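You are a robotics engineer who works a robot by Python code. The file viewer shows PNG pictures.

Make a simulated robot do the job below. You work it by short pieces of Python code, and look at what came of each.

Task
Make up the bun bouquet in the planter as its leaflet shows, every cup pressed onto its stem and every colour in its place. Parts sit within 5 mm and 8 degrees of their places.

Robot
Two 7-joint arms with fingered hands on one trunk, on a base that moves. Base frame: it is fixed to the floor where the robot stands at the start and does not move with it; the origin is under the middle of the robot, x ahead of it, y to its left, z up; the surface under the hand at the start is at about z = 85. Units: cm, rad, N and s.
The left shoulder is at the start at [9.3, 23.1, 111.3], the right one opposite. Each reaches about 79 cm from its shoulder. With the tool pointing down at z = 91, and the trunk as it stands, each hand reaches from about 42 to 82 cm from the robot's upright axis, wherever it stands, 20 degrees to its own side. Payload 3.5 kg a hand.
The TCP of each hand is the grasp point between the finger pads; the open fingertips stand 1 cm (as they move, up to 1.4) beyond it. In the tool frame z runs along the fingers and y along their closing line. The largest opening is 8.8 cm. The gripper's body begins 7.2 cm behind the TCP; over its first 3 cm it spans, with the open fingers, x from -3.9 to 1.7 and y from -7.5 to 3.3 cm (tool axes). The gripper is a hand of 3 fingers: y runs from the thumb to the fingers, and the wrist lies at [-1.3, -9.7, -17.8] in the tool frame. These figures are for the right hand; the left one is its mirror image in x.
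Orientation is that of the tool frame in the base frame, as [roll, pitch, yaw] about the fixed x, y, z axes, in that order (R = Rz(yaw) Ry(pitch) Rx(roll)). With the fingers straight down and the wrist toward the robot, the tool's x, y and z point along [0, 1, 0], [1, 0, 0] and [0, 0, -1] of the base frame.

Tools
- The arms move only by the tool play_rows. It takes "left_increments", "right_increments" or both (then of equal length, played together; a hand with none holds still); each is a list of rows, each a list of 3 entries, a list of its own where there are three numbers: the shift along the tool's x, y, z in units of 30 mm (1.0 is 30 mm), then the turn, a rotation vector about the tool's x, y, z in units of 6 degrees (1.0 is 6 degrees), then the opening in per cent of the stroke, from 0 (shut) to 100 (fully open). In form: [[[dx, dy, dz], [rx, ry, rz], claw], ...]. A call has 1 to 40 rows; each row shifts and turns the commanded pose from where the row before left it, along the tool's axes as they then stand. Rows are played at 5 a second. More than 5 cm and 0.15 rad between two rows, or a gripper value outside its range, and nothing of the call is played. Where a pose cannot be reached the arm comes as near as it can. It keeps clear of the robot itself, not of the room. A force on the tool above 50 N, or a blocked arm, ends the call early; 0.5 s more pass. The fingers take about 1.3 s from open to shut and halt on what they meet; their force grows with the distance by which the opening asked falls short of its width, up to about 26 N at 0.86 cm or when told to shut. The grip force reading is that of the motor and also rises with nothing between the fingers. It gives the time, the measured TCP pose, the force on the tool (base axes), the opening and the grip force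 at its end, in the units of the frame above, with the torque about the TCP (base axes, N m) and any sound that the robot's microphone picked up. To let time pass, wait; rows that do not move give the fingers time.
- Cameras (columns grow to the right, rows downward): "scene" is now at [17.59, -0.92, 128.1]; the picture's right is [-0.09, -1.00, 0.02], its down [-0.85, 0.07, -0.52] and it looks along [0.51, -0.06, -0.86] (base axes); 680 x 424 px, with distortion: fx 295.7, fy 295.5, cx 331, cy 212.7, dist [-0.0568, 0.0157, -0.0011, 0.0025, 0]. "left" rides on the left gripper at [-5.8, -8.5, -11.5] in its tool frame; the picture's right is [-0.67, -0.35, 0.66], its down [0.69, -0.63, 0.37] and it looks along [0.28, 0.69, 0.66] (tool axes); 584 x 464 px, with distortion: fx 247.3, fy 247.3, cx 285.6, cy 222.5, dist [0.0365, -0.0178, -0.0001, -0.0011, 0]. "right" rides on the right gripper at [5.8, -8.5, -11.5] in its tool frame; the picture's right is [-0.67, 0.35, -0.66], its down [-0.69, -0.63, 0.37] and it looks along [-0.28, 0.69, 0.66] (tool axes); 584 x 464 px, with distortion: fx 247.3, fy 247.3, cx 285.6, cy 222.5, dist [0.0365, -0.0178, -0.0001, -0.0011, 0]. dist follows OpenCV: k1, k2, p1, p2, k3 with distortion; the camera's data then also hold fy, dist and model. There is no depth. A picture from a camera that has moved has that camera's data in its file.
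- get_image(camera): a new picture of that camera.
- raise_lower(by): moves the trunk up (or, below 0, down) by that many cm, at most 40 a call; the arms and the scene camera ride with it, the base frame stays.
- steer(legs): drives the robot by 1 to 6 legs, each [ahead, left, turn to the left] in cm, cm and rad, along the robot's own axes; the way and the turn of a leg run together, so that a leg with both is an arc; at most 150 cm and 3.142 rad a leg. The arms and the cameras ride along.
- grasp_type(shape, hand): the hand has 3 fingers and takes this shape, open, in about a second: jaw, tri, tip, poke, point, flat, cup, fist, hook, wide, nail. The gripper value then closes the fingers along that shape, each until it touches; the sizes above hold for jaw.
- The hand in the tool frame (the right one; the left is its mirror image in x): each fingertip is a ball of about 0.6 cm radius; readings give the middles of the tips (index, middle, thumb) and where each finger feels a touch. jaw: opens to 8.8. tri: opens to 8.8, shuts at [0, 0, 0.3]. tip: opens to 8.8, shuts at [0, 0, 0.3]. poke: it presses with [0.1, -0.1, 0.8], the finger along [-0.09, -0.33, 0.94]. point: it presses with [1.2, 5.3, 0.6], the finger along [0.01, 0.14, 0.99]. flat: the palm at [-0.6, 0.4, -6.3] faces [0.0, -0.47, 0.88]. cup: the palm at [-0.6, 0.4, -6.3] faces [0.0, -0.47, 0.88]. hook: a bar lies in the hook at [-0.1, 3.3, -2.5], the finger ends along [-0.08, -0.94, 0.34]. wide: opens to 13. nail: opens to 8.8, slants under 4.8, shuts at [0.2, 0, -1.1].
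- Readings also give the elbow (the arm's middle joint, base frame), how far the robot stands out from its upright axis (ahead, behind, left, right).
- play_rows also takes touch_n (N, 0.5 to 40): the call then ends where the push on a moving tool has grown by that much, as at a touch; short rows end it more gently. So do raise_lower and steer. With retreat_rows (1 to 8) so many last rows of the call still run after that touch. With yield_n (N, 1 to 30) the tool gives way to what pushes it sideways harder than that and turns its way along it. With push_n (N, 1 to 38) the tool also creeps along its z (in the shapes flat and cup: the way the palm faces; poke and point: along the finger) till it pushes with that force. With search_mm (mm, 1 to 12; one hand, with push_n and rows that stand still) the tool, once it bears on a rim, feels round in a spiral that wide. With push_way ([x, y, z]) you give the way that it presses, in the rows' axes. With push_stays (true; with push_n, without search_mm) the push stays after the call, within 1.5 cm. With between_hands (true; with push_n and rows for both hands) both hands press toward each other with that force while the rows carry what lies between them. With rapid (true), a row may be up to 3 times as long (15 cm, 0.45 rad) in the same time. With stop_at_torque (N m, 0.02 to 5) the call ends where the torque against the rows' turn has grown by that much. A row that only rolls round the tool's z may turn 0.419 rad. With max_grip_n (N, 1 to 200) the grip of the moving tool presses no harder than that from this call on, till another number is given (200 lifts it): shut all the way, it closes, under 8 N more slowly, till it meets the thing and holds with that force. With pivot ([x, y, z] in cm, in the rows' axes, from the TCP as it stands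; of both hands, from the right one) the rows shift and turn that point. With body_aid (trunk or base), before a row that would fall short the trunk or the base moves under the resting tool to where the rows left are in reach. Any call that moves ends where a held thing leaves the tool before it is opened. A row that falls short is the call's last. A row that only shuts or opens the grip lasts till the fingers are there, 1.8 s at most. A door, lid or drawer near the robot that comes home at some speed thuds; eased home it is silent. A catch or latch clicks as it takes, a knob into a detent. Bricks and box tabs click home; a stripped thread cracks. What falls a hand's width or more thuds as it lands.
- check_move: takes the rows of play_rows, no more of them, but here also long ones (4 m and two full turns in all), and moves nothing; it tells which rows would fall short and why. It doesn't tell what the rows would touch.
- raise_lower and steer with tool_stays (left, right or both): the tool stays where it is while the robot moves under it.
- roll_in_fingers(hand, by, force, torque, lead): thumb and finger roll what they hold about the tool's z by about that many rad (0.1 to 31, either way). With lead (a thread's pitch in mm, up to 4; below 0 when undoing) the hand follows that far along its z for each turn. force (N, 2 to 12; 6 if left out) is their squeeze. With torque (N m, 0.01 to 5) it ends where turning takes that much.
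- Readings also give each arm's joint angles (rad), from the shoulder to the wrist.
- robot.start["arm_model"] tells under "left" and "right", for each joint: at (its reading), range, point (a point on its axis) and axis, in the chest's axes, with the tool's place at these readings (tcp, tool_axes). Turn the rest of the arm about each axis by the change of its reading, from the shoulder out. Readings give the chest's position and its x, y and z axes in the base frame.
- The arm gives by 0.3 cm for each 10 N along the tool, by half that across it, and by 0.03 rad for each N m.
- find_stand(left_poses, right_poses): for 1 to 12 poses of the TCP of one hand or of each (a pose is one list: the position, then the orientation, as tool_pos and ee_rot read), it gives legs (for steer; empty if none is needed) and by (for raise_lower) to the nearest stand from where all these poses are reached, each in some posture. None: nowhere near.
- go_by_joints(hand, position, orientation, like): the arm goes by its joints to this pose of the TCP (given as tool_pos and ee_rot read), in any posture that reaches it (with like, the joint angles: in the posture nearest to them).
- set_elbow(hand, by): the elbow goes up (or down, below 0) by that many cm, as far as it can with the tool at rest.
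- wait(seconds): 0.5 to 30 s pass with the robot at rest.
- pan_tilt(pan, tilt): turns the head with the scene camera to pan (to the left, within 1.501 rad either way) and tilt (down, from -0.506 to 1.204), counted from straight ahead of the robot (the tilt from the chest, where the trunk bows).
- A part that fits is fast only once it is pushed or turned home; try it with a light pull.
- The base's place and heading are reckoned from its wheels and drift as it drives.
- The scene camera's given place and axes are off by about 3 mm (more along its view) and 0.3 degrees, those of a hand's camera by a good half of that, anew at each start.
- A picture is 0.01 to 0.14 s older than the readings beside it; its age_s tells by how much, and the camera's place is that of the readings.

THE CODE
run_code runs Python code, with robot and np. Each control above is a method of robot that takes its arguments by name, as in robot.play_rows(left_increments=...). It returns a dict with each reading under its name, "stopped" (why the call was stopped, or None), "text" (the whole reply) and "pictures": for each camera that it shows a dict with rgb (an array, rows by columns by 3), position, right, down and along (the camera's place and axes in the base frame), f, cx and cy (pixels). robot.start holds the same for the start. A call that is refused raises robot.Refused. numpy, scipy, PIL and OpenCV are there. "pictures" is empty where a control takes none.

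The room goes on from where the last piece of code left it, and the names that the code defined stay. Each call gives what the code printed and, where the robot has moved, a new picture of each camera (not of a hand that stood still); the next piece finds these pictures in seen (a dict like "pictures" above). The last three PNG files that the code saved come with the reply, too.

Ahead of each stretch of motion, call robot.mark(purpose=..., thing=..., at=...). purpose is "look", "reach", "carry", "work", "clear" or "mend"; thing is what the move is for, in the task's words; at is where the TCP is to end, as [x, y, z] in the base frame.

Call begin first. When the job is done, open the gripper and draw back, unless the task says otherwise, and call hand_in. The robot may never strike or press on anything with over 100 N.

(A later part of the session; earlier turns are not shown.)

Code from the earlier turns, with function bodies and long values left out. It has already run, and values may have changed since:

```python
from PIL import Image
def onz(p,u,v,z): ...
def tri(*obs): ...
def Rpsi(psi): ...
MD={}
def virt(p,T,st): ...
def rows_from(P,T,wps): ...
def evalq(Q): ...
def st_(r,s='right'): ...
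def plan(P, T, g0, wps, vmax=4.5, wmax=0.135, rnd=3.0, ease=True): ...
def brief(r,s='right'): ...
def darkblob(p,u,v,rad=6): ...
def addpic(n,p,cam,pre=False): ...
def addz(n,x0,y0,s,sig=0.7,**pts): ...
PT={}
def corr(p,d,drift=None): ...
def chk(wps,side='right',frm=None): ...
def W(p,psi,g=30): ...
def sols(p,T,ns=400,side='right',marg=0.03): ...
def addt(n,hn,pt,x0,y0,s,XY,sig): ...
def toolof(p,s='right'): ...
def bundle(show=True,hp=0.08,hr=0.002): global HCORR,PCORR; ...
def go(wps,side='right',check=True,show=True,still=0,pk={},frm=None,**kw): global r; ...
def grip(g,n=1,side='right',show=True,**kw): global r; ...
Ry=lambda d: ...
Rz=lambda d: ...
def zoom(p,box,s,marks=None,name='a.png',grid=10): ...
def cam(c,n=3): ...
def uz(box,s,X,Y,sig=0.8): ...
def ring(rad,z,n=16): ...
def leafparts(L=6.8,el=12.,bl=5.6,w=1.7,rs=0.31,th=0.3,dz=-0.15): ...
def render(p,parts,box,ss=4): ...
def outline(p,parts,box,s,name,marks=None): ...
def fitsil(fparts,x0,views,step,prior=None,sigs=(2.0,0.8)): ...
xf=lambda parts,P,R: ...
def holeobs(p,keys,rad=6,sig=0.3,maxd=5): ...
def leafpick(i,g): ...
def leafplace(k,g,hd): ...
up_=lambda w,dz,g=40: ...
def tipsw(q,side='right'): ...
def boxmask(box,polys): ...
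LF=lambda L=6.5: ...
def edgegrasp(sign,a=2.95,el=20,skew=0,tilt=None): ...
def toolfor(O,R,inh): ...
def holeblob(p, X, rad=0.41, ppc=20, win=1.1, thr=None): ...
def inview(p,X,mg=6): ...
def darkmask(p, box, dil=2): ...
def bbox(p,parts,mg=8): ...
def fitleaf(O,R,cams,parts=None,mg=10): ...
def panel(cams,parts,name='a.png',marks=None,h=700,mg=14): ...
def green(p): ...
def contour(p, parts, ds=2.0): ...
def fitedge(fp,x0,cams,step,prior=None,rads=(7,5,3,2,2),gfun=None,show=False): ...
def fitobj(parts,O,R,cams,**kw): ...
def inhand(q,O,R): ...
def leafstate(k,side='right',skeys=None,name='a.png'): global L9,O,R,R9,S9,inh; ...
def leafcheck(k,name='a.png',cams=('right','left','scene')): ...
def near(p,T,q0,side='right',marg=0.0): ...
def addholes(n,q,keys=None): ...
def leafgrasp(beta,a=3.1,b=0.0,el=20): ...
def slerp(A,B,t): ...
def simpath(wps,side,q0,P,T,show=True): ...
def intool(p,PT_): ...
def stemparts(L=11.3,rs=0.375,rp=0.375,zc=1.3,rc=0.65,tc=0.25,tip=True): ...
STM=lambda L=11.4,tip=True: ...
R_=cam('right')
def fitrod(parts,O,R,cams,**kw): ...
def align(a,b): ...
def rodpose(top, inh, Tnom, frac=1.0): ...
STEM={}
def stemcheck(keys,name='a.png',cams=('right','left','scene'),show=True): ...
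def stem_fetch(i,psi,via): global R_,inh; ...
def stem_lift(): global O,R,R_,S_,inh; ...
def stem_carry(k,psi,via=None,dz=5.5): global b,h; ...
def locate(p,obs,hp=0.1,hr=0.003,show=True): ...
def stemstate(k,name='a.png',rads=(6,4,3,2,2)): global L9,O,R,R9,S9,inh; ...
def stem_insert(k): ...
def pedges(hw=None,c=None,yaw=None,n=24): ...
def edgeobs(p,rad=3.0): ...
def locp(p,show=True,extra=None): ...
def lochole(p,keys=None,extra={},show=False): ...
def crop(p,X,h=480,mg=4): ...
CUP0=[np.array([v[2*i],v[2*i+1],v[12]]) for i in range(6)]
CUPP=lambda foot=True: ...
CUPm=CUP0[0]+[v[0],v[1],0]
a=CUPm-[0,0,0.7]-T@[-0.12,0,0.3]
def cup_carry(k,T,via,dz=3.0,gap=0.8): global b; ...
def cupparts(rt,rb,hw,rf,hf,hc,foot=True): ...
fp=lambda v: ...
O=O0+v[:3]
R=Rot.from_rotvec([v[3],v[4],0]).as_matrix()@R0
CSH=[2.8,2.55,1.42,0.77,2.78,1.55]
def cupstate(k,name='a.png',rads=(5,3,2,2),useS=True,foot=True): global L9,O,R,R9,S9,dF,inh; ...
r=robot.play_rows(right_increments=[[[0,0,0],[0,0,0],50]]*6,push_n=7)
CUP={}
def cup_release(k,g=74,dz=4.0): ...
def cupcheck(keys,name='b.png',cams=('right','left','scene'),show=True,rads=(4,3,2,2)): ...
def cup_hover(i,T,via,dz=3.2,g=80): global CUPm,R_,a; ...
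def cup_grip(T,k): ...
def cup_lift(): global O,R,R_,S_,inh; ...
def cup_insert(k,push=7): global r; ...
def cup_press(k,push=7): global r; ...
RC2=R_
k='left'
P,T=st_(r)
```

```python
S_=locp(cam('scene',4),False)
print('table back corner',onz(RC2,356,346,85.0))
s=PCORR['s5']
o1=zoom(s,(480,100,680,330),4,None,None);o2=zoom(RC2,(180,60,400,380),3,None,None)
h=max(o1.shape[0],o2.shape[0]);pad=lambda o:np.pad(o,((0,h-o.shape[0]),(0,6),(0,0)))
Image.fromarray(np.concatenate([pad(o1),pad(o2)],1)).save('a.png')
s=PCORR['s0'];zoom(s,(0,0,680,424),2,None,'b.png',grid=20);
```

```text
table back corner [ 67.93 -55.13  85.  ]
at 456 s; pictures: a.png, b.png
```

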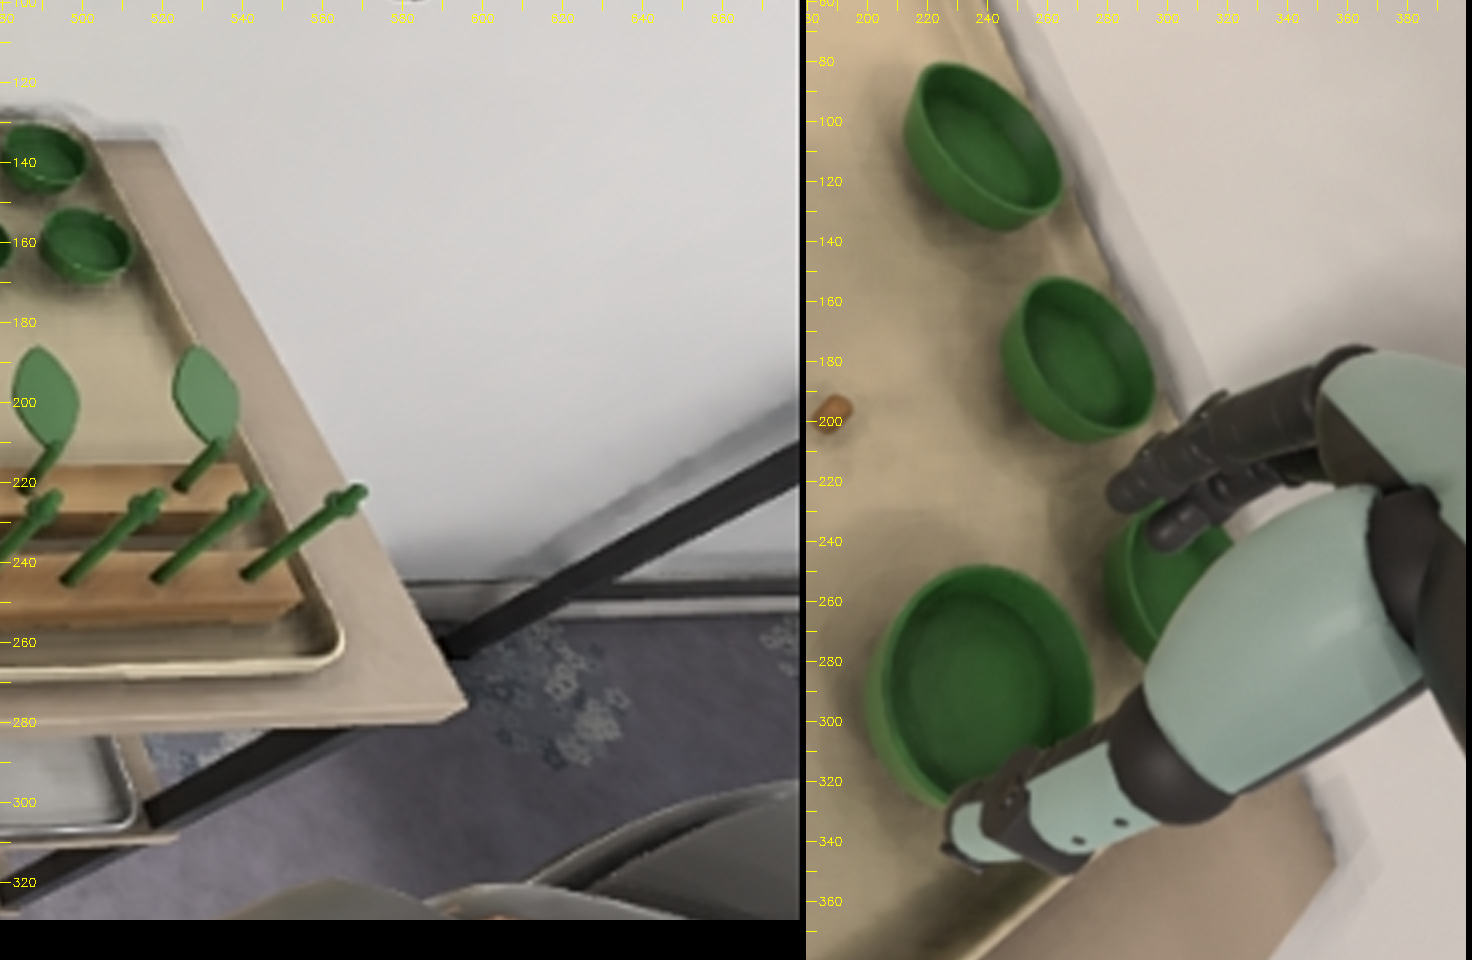

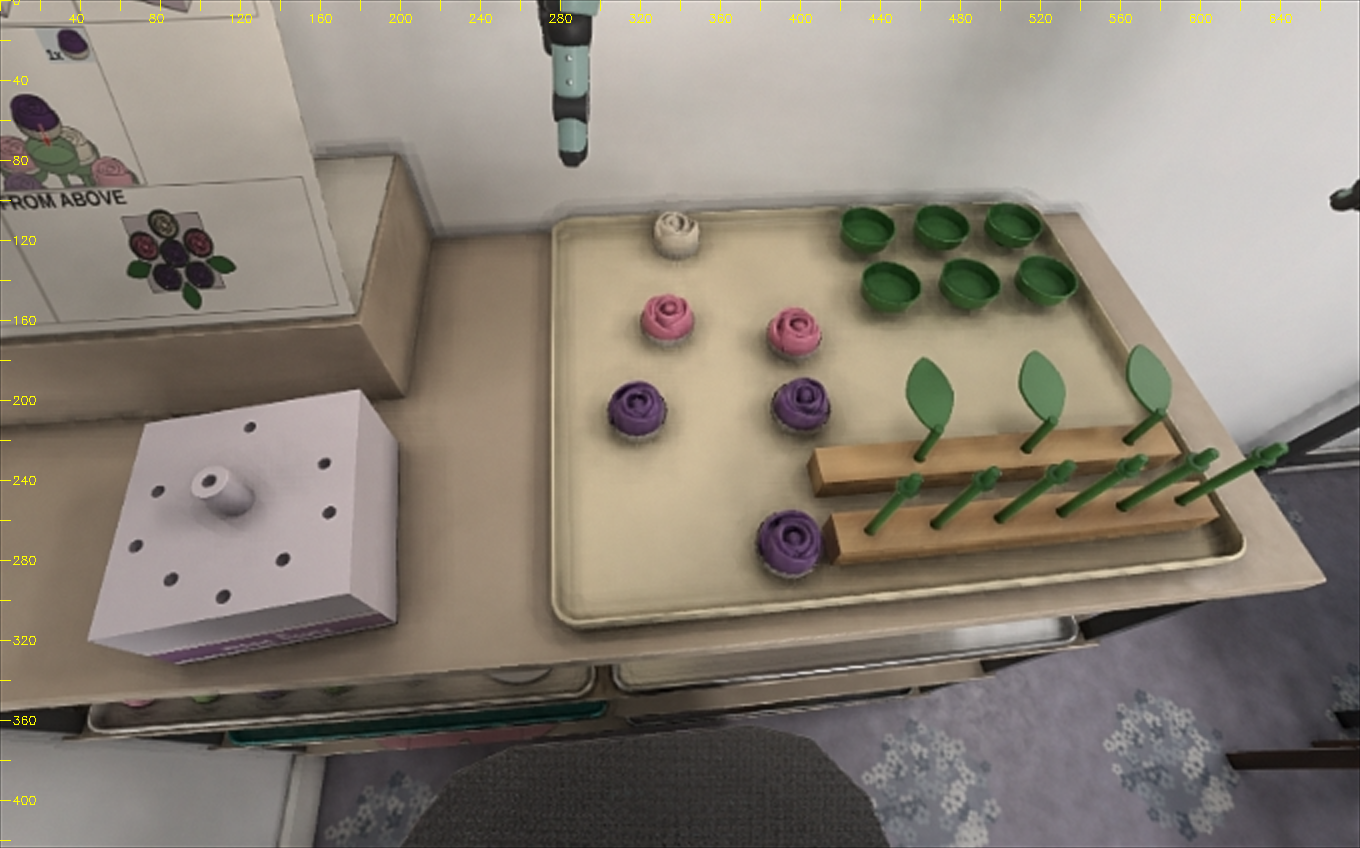

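```python
s=PCORR['s5']
for uv in [(600,254),(660,253.5)]: print('skirting foot',onz(s,*uv,0))
for uv in [(600,244.5),(660,244)]: print('skirting top at z=8,10,12',[np.round(onz(s,*uv,z)[0],1) for z in (8,10,12)])
s0c=PCORR['s0'];print('s0',onz(s0c,660,234,0))
print('tray back rim',tri((PCORR['s0'],515,101.5),(PCORR['s5'],497,128)))
def handpts(g=80):
    t=0.6+g/100*4.4
    X=[[x,y,z] for x in (-1.5,1.0) for y,z in ((t+0.5,0.6),(t+1.3,-2),(t+1.5,-4),(-t-0.7,0.6),(-t-1.3,-2.5))]
    X+=[[x,y,z] for x in (-3.9,1.7) for y in (-7.5,3.3) for z in (-7.2,-10.2)]
    X+=[[x,y,-5.5] for x in (-2.6,2) for y in (5.2,)]
    X+=[np.array([5.8,-8.5,-11.5])+d for d in np.eye(3)*2.8]+[np.array([5.8,-8.5,-11.5])-d for d in np.eye(3)*2.8]
    X+=[np.array([-1.3,-9.7,-17.8])+d for d in np.vstack([np.eye(3),-np.eye(3)])*5]
    return np.array(X,float)
for psi in (60,45,30,15,0,-30,-45,-60):
    out=[]
    for tilt in (0,10,20):
        T=Ry(-tilt)@Rpsi(psi);X=handpts(74)@T.T;out.append((round(X[:,0].max(),1),round(X[:,2].min(),1)))
    print(psi,out)
print(Ry(-10)@np.array([0,0,-1.]))
```

```text
skirting foot [  67.52 -151.89    0.  ]
skirting foot [  66.66 -187.89    0.  ]
skirting top at z=8,10,12 [np.float64(69.5), np.float64(68.5), np.float64(67.6)]
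skirting top at z=8,10,12 [np.float64(68.7), np.float64(67.8), np.float64(66.8)]
s0 [  67.03 -180.18    0.  ]
tray back rim (array([ 64.18, -44.18,  90.23]), [0.49, 0.49])
60 [(np.float64(5.0), np.float64(-0.6)), (np.float64(3.8), np.float64(-1.1)), (np.float64(3.5), np.float64(-1.6))]
45 [(np.float64(5.5), np.float64(-0.6)), (np.float64(4.5), np.float64(-1.3)), (np.float64(4.1), np.float64(-1.9))]
30 [(np.float64(5.8), np.float64(-0.6)), (np.float64(4.8), np.float64(-1.4)), (np.float64(4.5), np.float64(-2.1))]
15 [(np.float64(5.7), np.float64(-0.6)), (np.float64(4.9), np.float64(-1.4)), (np.float64(4.5), np.float64(-2.2))]
0 [(np.float64(5.4), np.float64(-0.6)), (np.float64(4.7), np.float64(-1.4)), (np.float64(4.3), np.float64(-2.1))]
-30 [(np.float64(5.5), np.float64(-0.6)), (np.float64(4.5), np.float64(-1.4)), (np.float64(4.2), np.float64(-2.2))]
-45 [(np.float64(5.1), np.float64(-0.6)), (np.float64(4.1), np.float64(-1.3)), (np.float64(3.8), np.float64(-2.0))]
-60 [(np.float64(4.3), np.float64(-0.6)), (np.float64(3.3), np.float64(-1.2)), (np.float64(3.1), np.float64(-1.8))]
[ 0.17  0.   -0.98]
at 456 s; pictures: none, as the robot has not moved
```

```python
def Rlean(psi,roll):
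    # lean the hand's body toward tool +x by roll degrees, about the pinch axis
    return Rpsi(psi)@Ry(-roll)
print(Rlean(90,10)@np.array([0,0,-1.]))
P,T=st_(r)
for i in (3,4,5):
    for psi,roll in ((75,12),(65,12),(55,12),(55,20),(-55,-12),(-65,-12),(-65,-5),(-75,-15)):
        Tt=Rlean(psi,roll);X=handpts(74)@Tt.T;c_=CUP0[i]
        t=chk([(P+[0,0,6],T,80),W((44,5,108),45,80),(c_+[-3,3,9],Tt,80),(c_+[0,0,4],Tt,80),(c_+[0,0,-0.4],Tt,80)])
        print(i,psi,roll,'xmax %.1f'%(63.4+X[:,0].max()),'ok' if 'every row is in reach' in t else t[:110])
```

```text
[-0.17 -0.    0.98]
3 75 12 xmax 66.5 ok
3 65 12 xmax 66.9 ok
3 55 12 xmax 67.5 ok
3 55 20 xmax 67.2 ok
3 -55 -12 xmax 67.0 ok
3 -65 -12 xmax 66.3 ok
3 -65 -5 xmax 67.0 ok
3 -75 -15 xmax 66.3 ok
4 75 12 xmax 66.5 right hand would fall short: row 4, 5 (row 4: the arm is stretched; short by 0.9 cm and 0.0 rad; the last pose
4 65 12 xmax 66.9 ok
4 55 12 xmax 67.5 ok
4 55 20 xmax 67.2 ok
4 -55 -12 xmax 67.0 ok
4 -65 -12 xmax 66.3 ok
4 -65 -5 xmax 67.0 ok
4 -75 -15 xmax 66.3 ok
5 75 12 xmax 66.5 right hand would fall short: row 4, 5 (row 4: the arm is stretched; short by 6.0 cm and 0.0 rad; the last pose
5 65 12 xmax 66.9 right hand would fall short: row 4, 5 (row 4: the arm is stretched; short by 3.7 cm and 0.0 rad; the last pose
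5 55 12 xmax 67.5 right hand would fall short: row 4, 5 (row 4: the arm is stretched; short by 1.4 cm and 0.0 rad; the last pose
5 55 20 xmax 67.2 ok
5 -55 -12 xmax 67.0 ok
5 -65 -12 xmax 66.3 ok
5 -65 -5 xmax 67.0 ok
5 -75 -15 xmax 66.3 ok
at 461 s; pictures: scene
```

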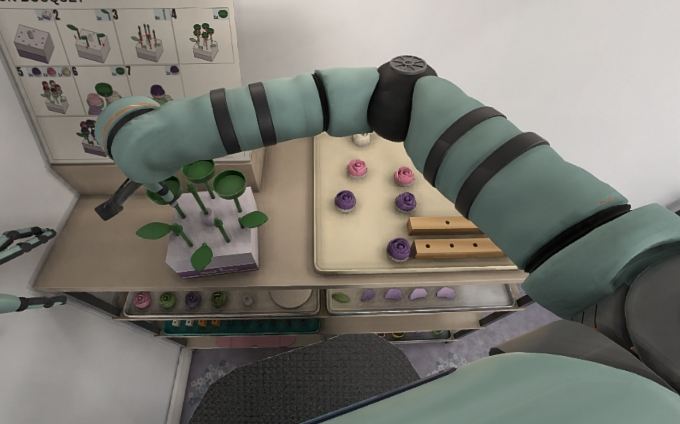

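```python
for k_,psi in (('nr',90),('nl',67)):
    print(k_,chk([(st_(r)[0]+[0,0,7],st_(r)[1],50),(STEM[k_][0]+[0,0,7],Rlean(psi,12),50),(STEM[k_][0]+[0,0,0.5],Rlean(psi,12),50)]))
cup_release('left',dz=5.5)
T3=Rlean(65,12)
cup_hover(3,T3,[W((41,10,108),50,78),(np.array([58,-21,99.]),slerp(Rpsi(50),T3,0.9),78)],g=78)
cupcheck(['left'],cams=('left','scene'));
```

```text
nr every row is in reach
nl every row is in reach
t 470.7 | tool_pos=[63.24, -27.13, 91.24] ee_rot=[3.138, 0.216, 2.701] force=[-0.7, 0.8, 0.9] wrist_torque=[0.04, 0.01, 0.0] opening=6.92 finger_force=0.0 joint angles=[0.831, 1.122, -0.754, 0.948, 2.168, -1.072, -0.946] elbow=[28.3, -37.22, 114.14]
   ! right joints allow a turn about the tool's z of: [0.524, -0.349]
cup seen off by [ 0.08 -0.29] ([61], 0.28)
left rim-hole [ 0.17 -0.09  8.96] tilt 1.0 ([79, 64], 0.16)
at 473 s; pictures: scene, right, c.png, b.png
```

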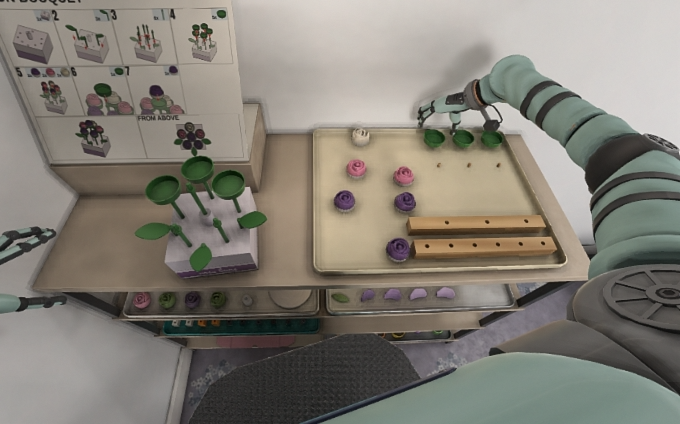

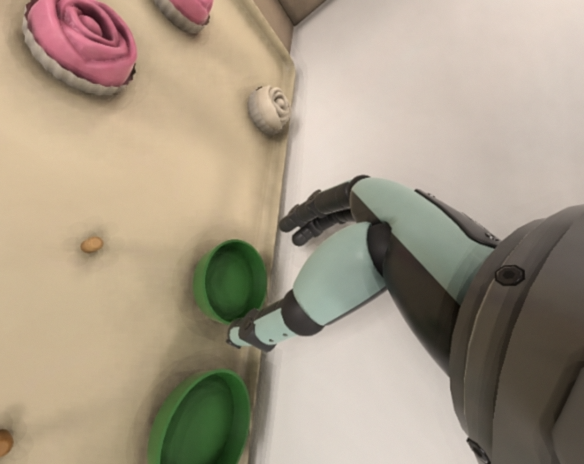

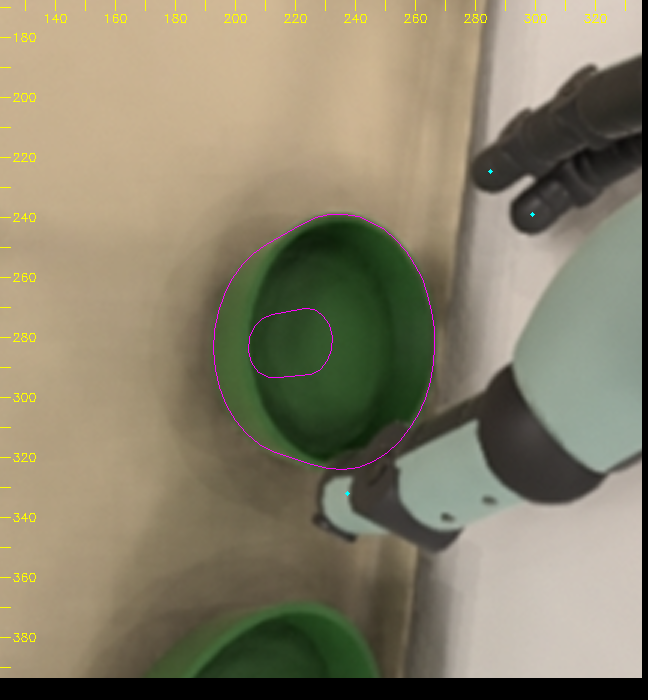

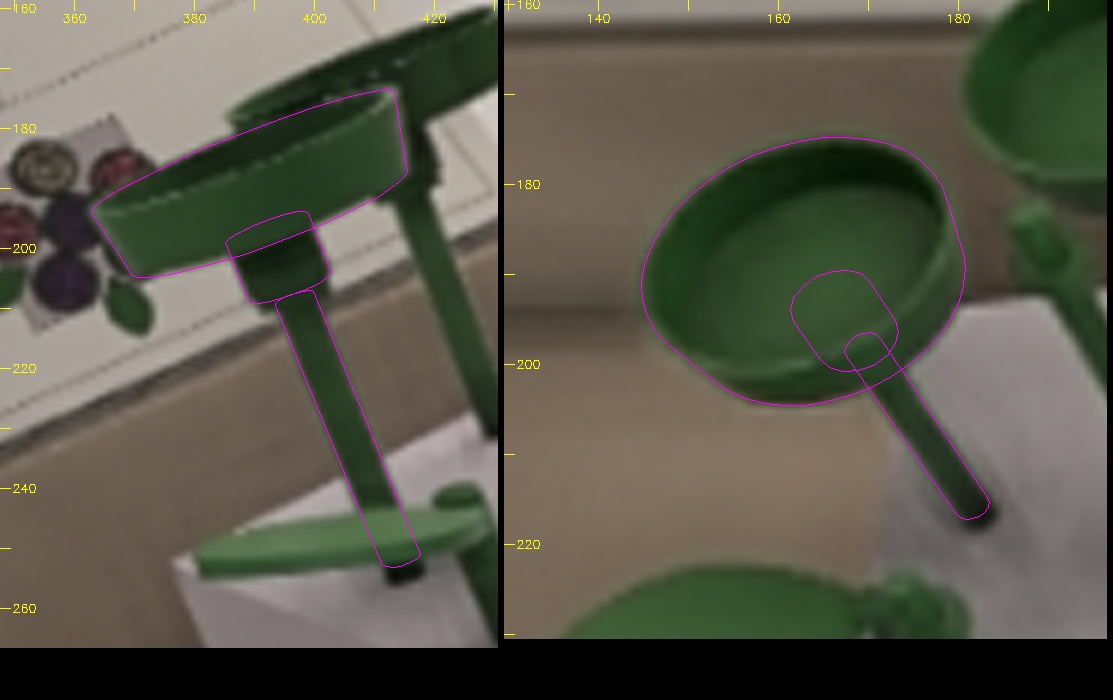

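```python
def cup_refit(i,T,others=()):
    global CUPm,a
    fp=lambda v:sum([xf(CUPP(False),CUP0[j]+v,np.eye(3)) for j in (i,)+tuple(others)],[])
    v,c=fitedge(fp,CUPm-CUP0[i],[R_],[.03]*3,rads=(4,3,2,2),prior=lambda v:np.array([v[2]/0.15]));print('refit',v,c)
    CUPm=CUP0[i]+v;a=CUPm-[0,0,0.65]-T@[-0.12,0,0.3]
def cup_press(k,push=7):
    global r
    P,T=st_(r);robot.mark(purpose='work',thing='cup',at=(P-[0,0,0.5]).tolist())
    e=O-CSH[4]*R[:,2]-PT['H'+k];e[2]=0;d=T.T@(-e*0.8)/3
    r=robot.play_rows(right_increments=[[d.tolist(),[0,0,0],50]]+[[[0,0,0],[0,0,0],50]]*4,push_n=push,push_way=(T.T@[0,0,-1.]).tolist());brief(r)
    ok='snap' in r['text'];cupstate(k);return ok
cup_refit(3,T3,(4,))
k='nr';cup_grip(T3,k)
P,T=st_(r)
cup_carry(k,Rlean(90,12),[(P+[-4,2,5],T,50),(np.array([36,3,107.]),Rlean(85,12),50)],dz=3.2)
```

```text
refit [ 0.07 -0.3   0.02] ([83], 0.22)
t 477.2 | tool_pos=[63.26, -27.41, 87.85] ee_rot=[3.141, 0.207, 2.702] force=[-0.4, -0.1, -0.3] wrist_torque=[-0.03, 0.01, 0.01] opening=4.76 finger_force=7.0 joint angles=[0.813, 1.045, -0.733, 0.836, 2.169, -1.068, -1.038] elbow=[28.72, -35.77, 112.47]
    right_touch: [[0.37, 2.6, 0.15], [-0.86, 2.58, 0.13], [0.09, -2.64, 0.09]]
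   ! right joints allow a turn about the tool's z of: [0.524, -0.349]
   tips [[0.47, 2.99, 0.29], [-0.97, 2.99, 0.22], [-0.02, -3.08, 0.22]]
in hand [-0.17  0.09 -0.44] [-0.21  0.01 -0.98] ([69], 0.09) 4.75 7.0
t 484.7 | tool_pos=[30.58, 19.88, 103.82] ee_rot=[3.139, 0.201, -3.138] force=[0.3, -0.1, -1.3] wrist_torque=[0.0, 0.0, -0.01] opening=4.86 finger_force=6.5 joint angles=[1.401, 0.592, -1.159, 2.035, 1.428, -1.349, 0.764] elbow=[36.13, -17.36, 119.16]
    right_touch: [[0.48, 2.57, 0.3], [-0.73, 2.62, 0.17], [0.13, -2.7, 0.03]]
   ! right joints allow a turn about the tool's z of: [1.396, -2.094]
foot-stemtop [-0.27 -0.36  1.16] axis [-0.02  0.  ] ([61, 72, 31], 0.17) marks [2, 6, 11, 6] [11, 10, 6, 6] [1, 6, 16, 5] in hand [-0.16  0.13 -0.44] [-0.18  0.01 -0.98]
at 487 s; pictures: scene, right, b.png, a.png
```

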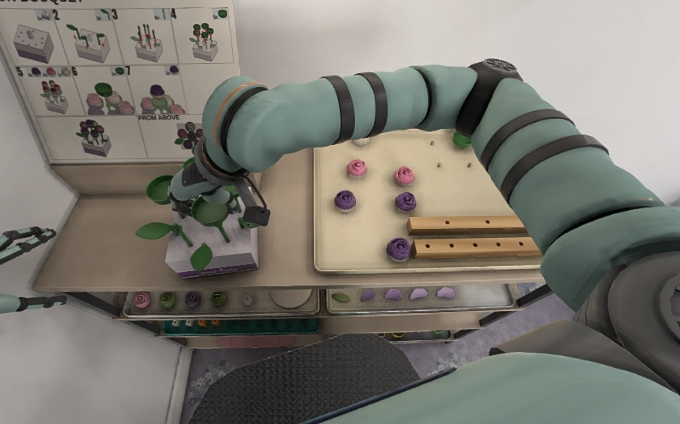

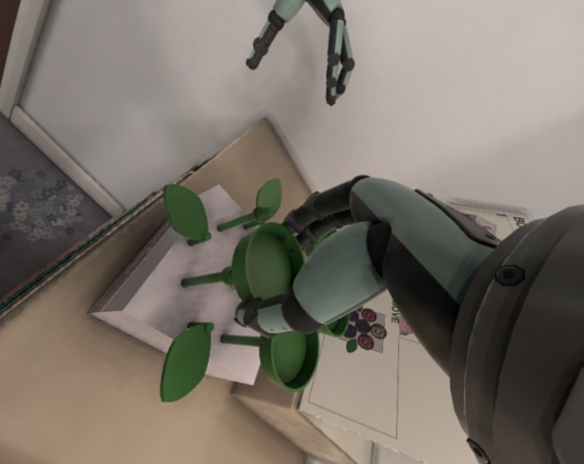

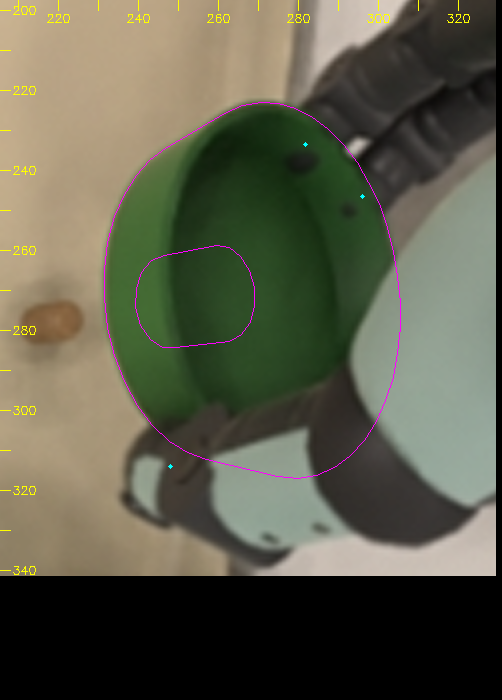

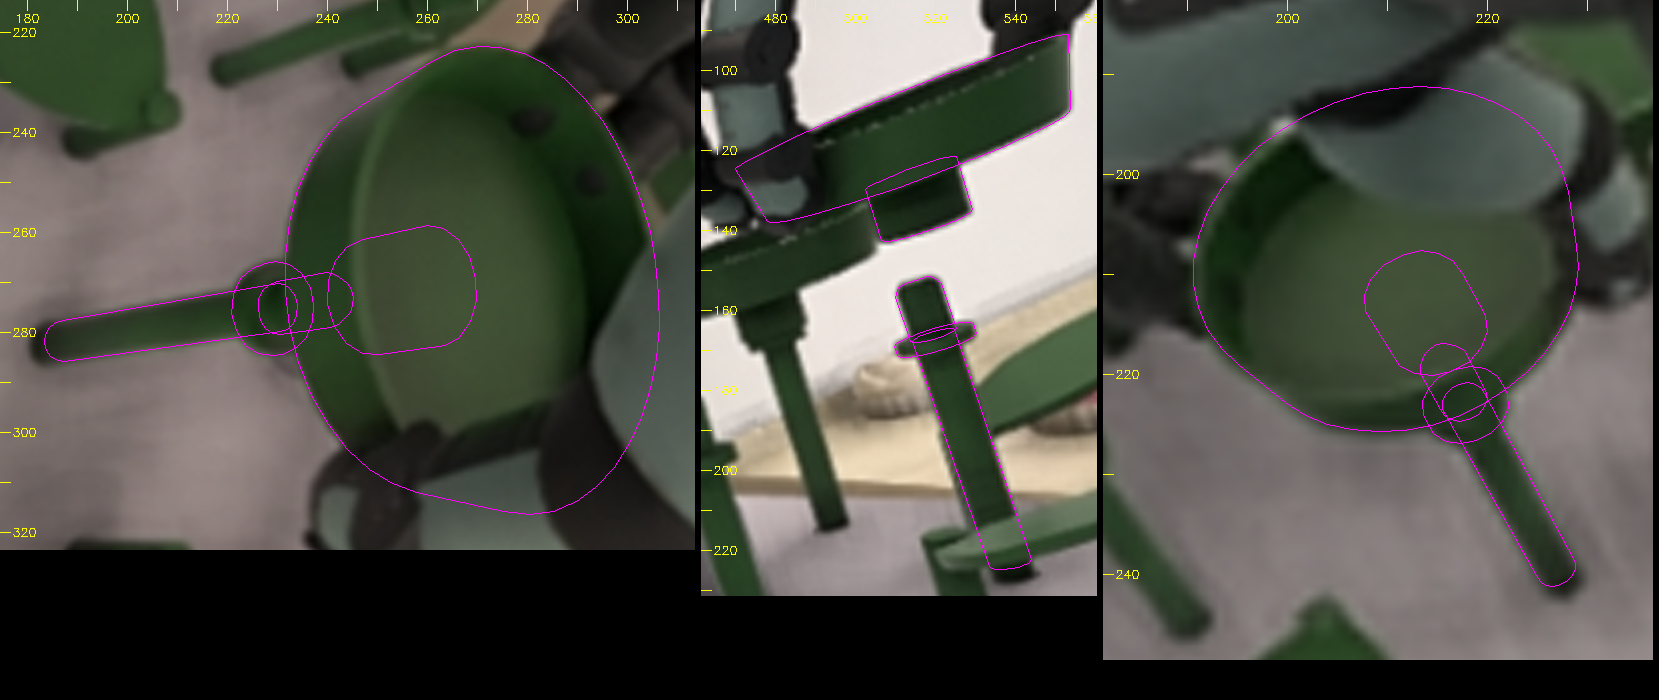

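```python
print(cup_insert('nr'))
```

```text
foot-stemtop [-0.12  0.12  0.16] axis [ 0.01 -0.  ] ([56, 72, 34], 0.2) marks [3, 6, 12, 5] [10, 10, 5, 6] [0, 6, 14, 3] in hand [-0.18  0.16 -0.43] [-0.2   0.01 -0.98]
None [-0.5, 0.5, -0.3]
foot-stemtop [-0.07 -0.02 -0.8 ] axis [0.01 0.  ] ([59, 75, 36], 0.18) marks [4, 6, 10, 2] [10, 8, 5, 6] [0, 6, 12, 4] in hand [-0.14  0.15 -0.49] [-0.2   0.01 -0.98]
t 497.1 | tool_pos=[30.91, 20.34, 101.13] ee_rot=[3.134, 0.188, -3.138] force=[0.1, -0.2, 3.0] wrist_torque=[0.02, 0.01, -0.01] opening=4.5 finger_force=3.6 joint angles=[1.339, 0.569, -1.183, 1.998, 1.358, -1.302, 0.724] elbow=[36.04, -17.38, 116.84]
    right_touch: [[0.54, 2.55, 0.32], [-0.87, 2.45, 0.3], [0.07, -2.62, 0.26]]
   ! right joints allow a turn about the tool's z of: [1.396, -2.443]
   ! heard: snap
foot-stemtop [-0.11  0.02 -1.23] axis [-0.   -0.02] ([54, 62, 29], 0.16) marks [5, 6, 11, 4] [11, 8, 6, 6] [0, 6, 11, 4] in hand [-0.17  0.12 -0.84] [-0.19 -0.01 -0.98]
True
at 499 s; pictures: scene, right, b.png, c.png, a.png
```

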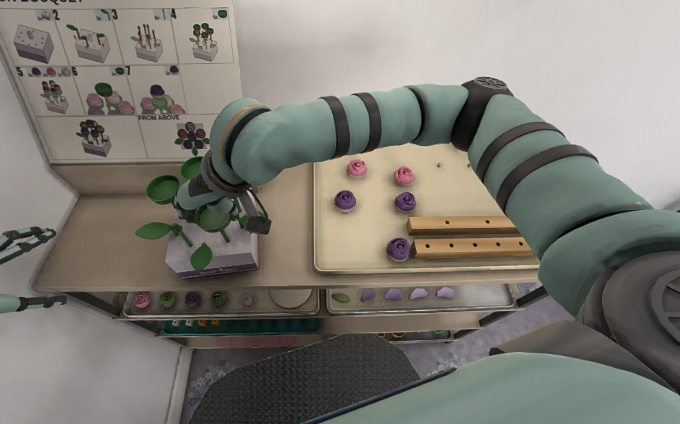

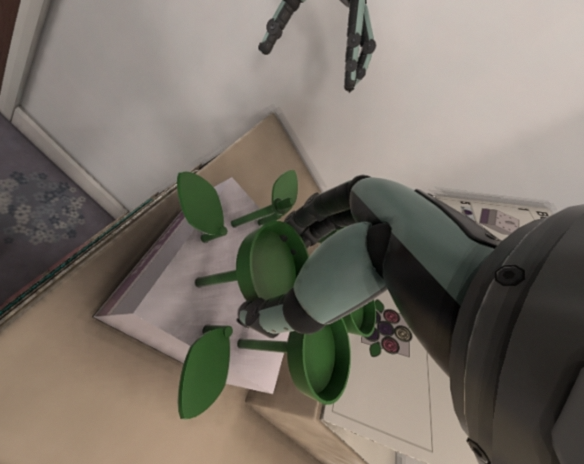

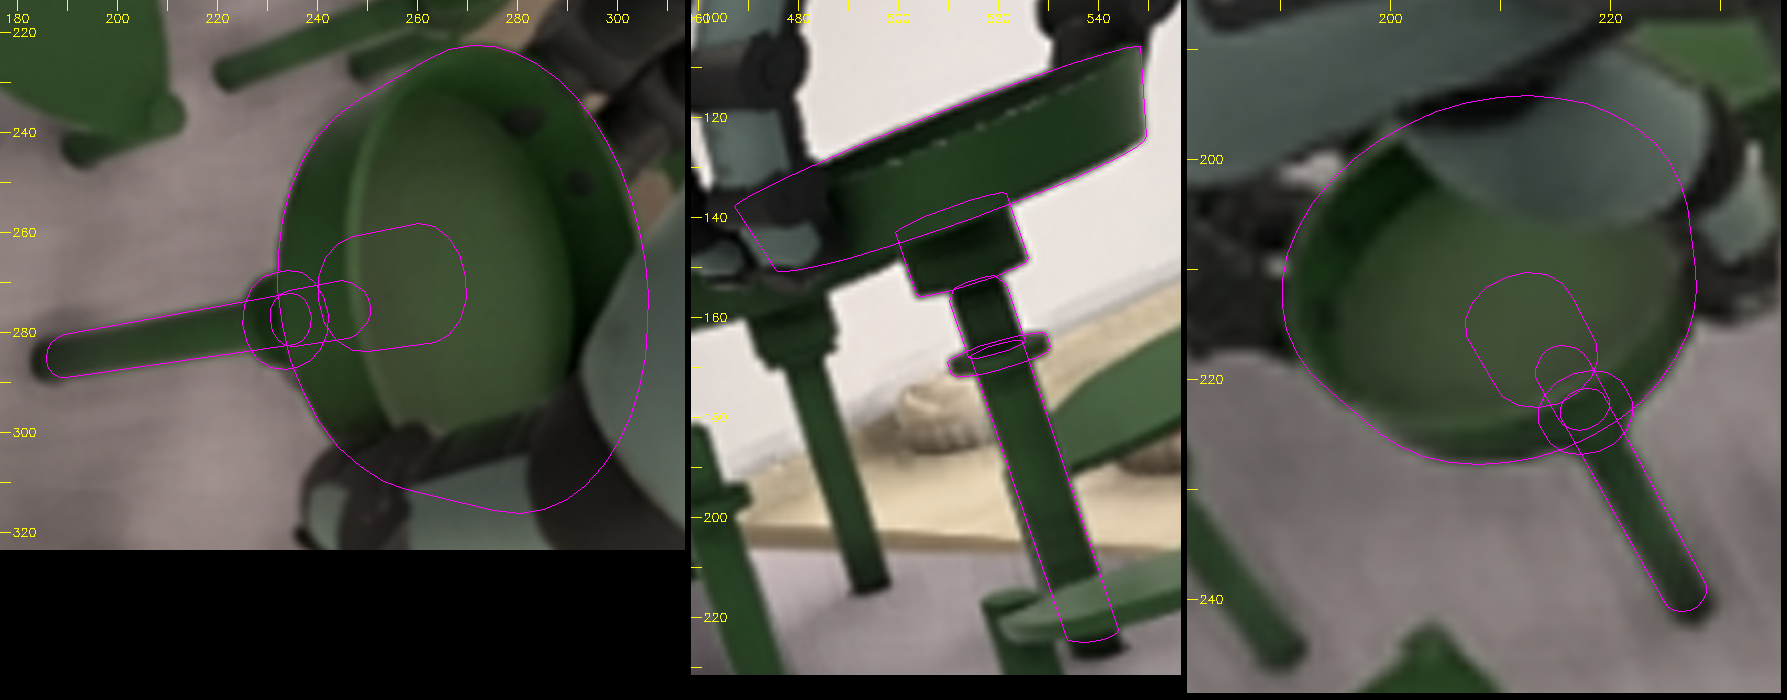

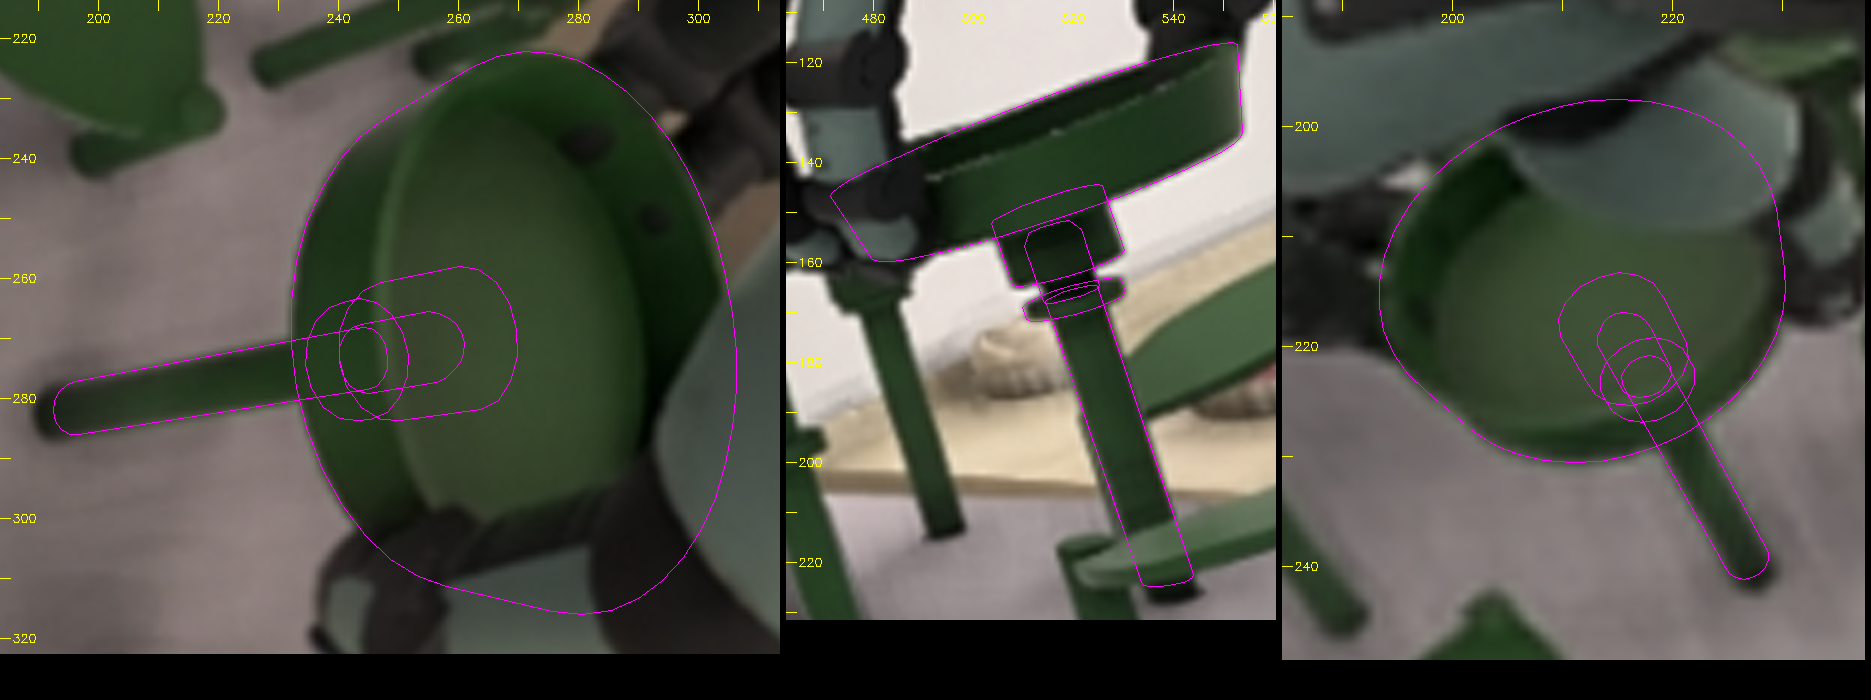

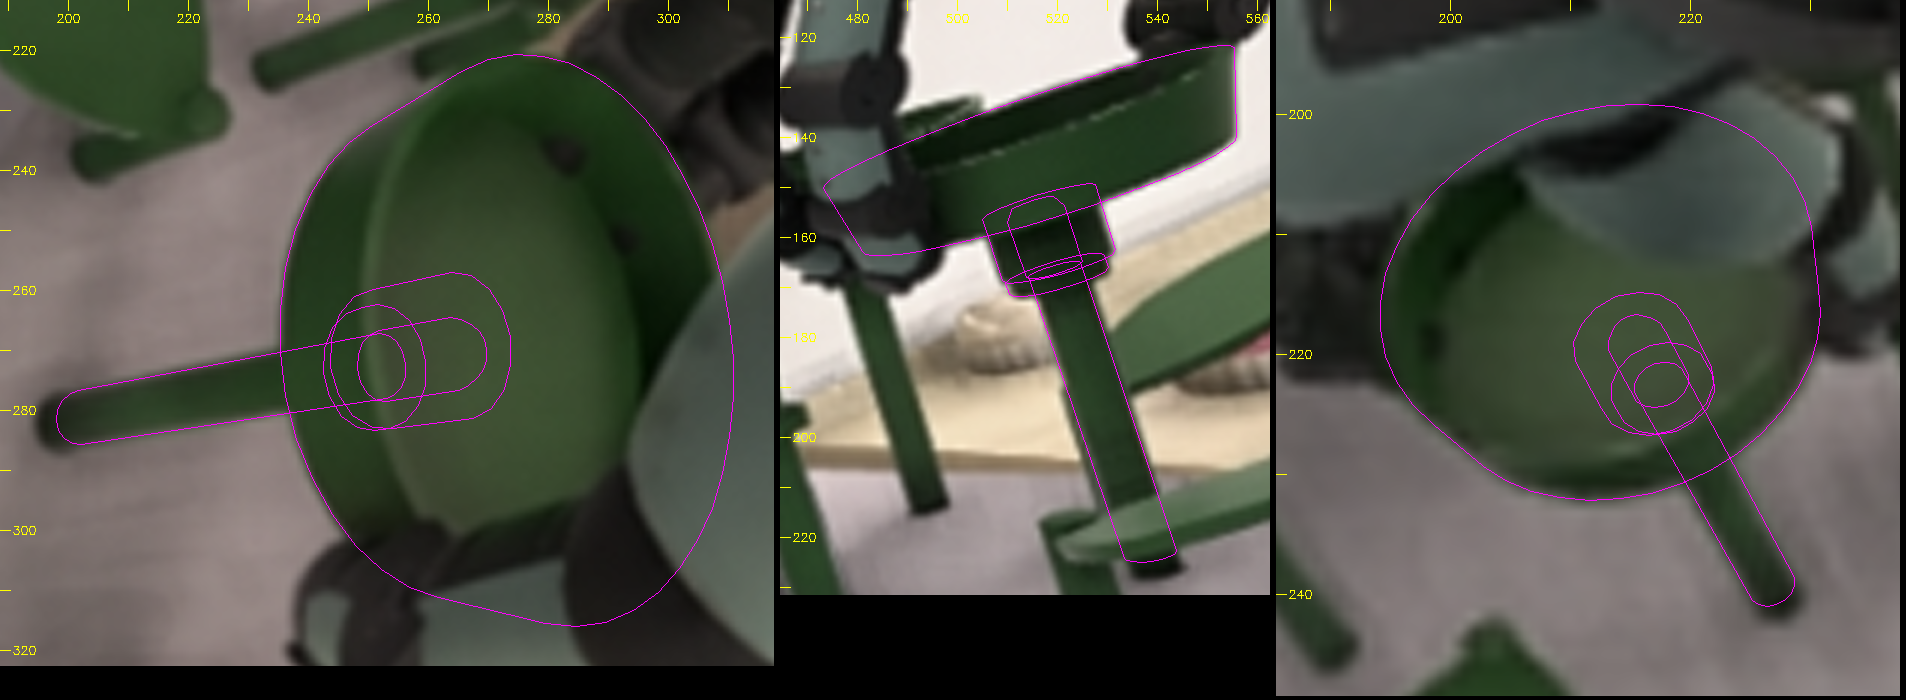

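```python
cup_release('nr',dz=4.5)
T4=Rlean(62,14)
cup_hover(4,T4,[(np.array([36,8,107.]),Rlean(80,12),78),(np.array([57,-28,99.]),T4,78)],g=78)
cup_refit(4,T4,(5,))
cs=cupcheck(['nr'],cams=('left','scene'));stemcheck(['nl','ctr'],cams=('left','scene'),show=False);
```

```text
t 506.2 | tool_pos=[63.23, -35.07, 91.38] ee_rot=[3.137, 0.244, 2.652] force=[0.1, -0.4, -0.2] wrist_torque=[0.01, -0.01, -0.01] opening=6.92 finger_force=0.1 joint angles=[0.817, 1.157, -0.735, 0.745, 2.32, -1.14, -1.145] elbow=[28.29, -38.0, 114.72]
   ! right joints allow a turn about the tool's z of: [0.524, -0.175]
cup seen off by [-0.08 -0.42] ([54], 0.18)
refit [-0.13 -0.45  0.08] ([88], 0.23)
nr rim-hole [ 0.13 -0.16  9.01] tilt 1.5 ([103, 63], 0.19)
nl top-hole [-0.21 -0.2   7.47] tilt 1.8 ([69, 26], 0.18)
ctr top-hole [-0.    0.05  8.45] tilt 0.3 ([61, 18], 0.14)
at 510 s; pictures: scene, right, c.png, b.png
```

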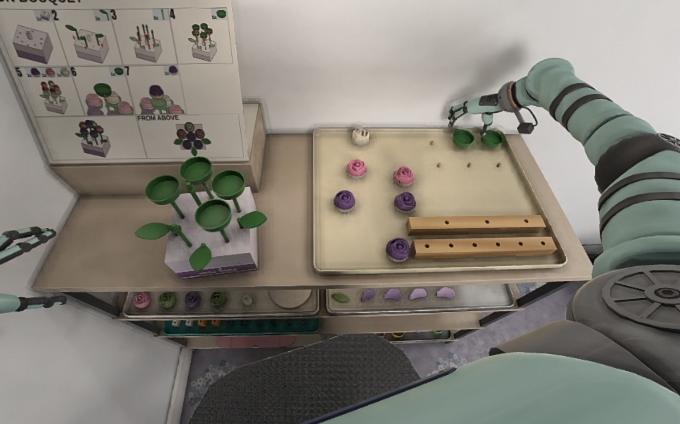

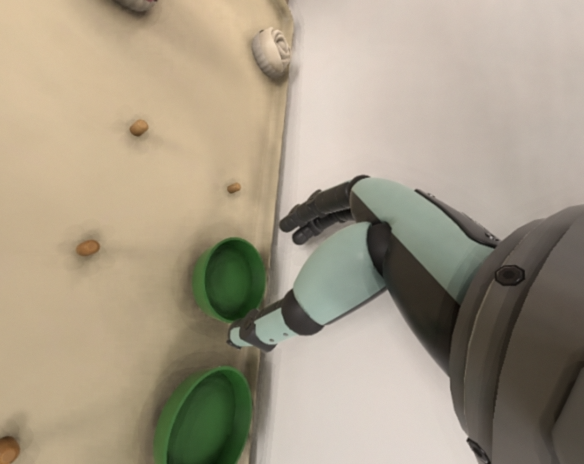

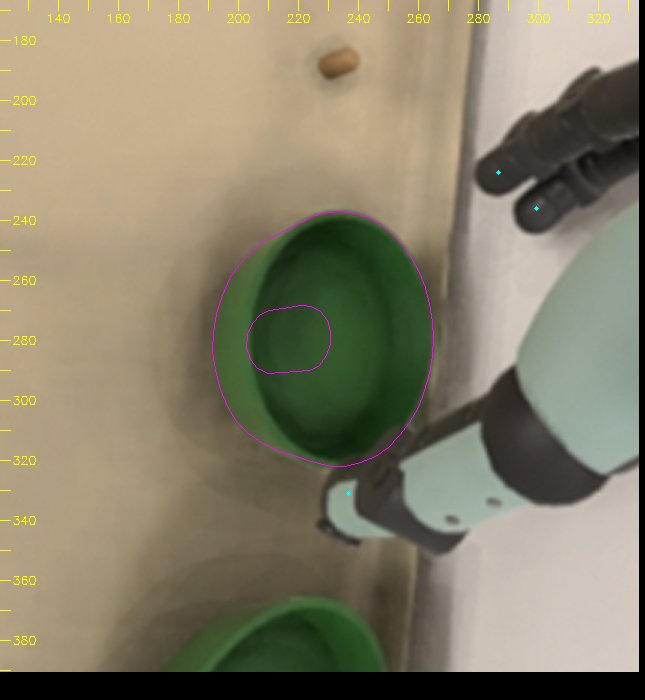

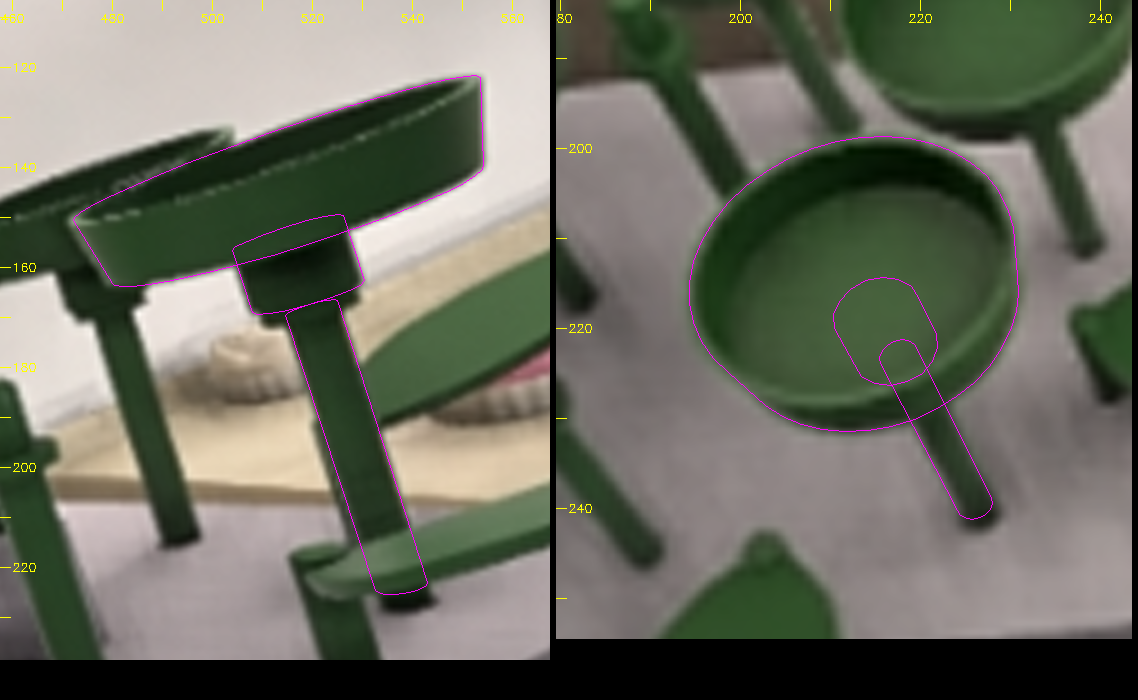

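```python
k='nl';cup_grip(T4,k)
P,T=st_(r)
cup_carry(k,Rlean(65,14),[(P+[-4,2,5],T,50),(np.array([33,7,108.]),Rlean(65,14),50)],dz=4.2)
```

```text
t 514.5 | tool_pos=[63.2, -35.29, 87.87] ee_rot=[3.137, 0.242, 2.652] force=[0.1, -1.0, -0.6] wrist_torque=[-0.01, 0.02, 0.03] opening=4.95 finger_force=6.5 joint angles=[0.803, 1.077, -0.709, 0.634, 2.316, -1.129, -1.243] elbow=[28.45, -36.45, 113.1]
    right_touch: [[0.34, 2.65, 0.21], [-0.77, 2.7, 0.18], [0.05, -2.76, 0.18]]
   ! right joints allow a turn about the tool's z of: [0.524, 0.0]
   tips [[0.59, 2.99, 0.23], [-0.81, 3.17, 0.31], [0.04, -3.24, 0.3]]
in hand [-0.3   0.13 -0.34] [-0.26  0.03 -0.96] ([70], 0.1) 4.89 6.0
t 523.0 | tool_pos=[29.58, 26.68, 103.68] ee_rot=[3.111, 0.266, 2.701] force=[-0.6, 0.2, -0.8] wrist_torque=[-0.01, -0.01, -0.04] opening=4.9 finger_force=6.9 joint angles=[1.578, 0.29, -1.274, 1.843, 1.312, -1.688, 1.461] elbow=[34.58, -7.22, 120.91]
    right_touch: [[0.38, 2.73, 0.22], [-0.82, 2.66, 0.18], [0.04, -2.7, 0.18]]
   ! right joints allow a turn about the tool's z of: [1.047, -2.269]
foot-stemtop [-0.07 -0.05  1.  ] axis [-0.04  0.03] ([54, 61, 6], 0.12) marks [0, 5, 8, 7] [10, 6, 5, 7] [1, 6, 11, 8] in hand [-0.28  0.18 -0.37] [-0.22  0.04 -0.98]
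at 525 s; pictures: scene, right, b.png, a.png
```

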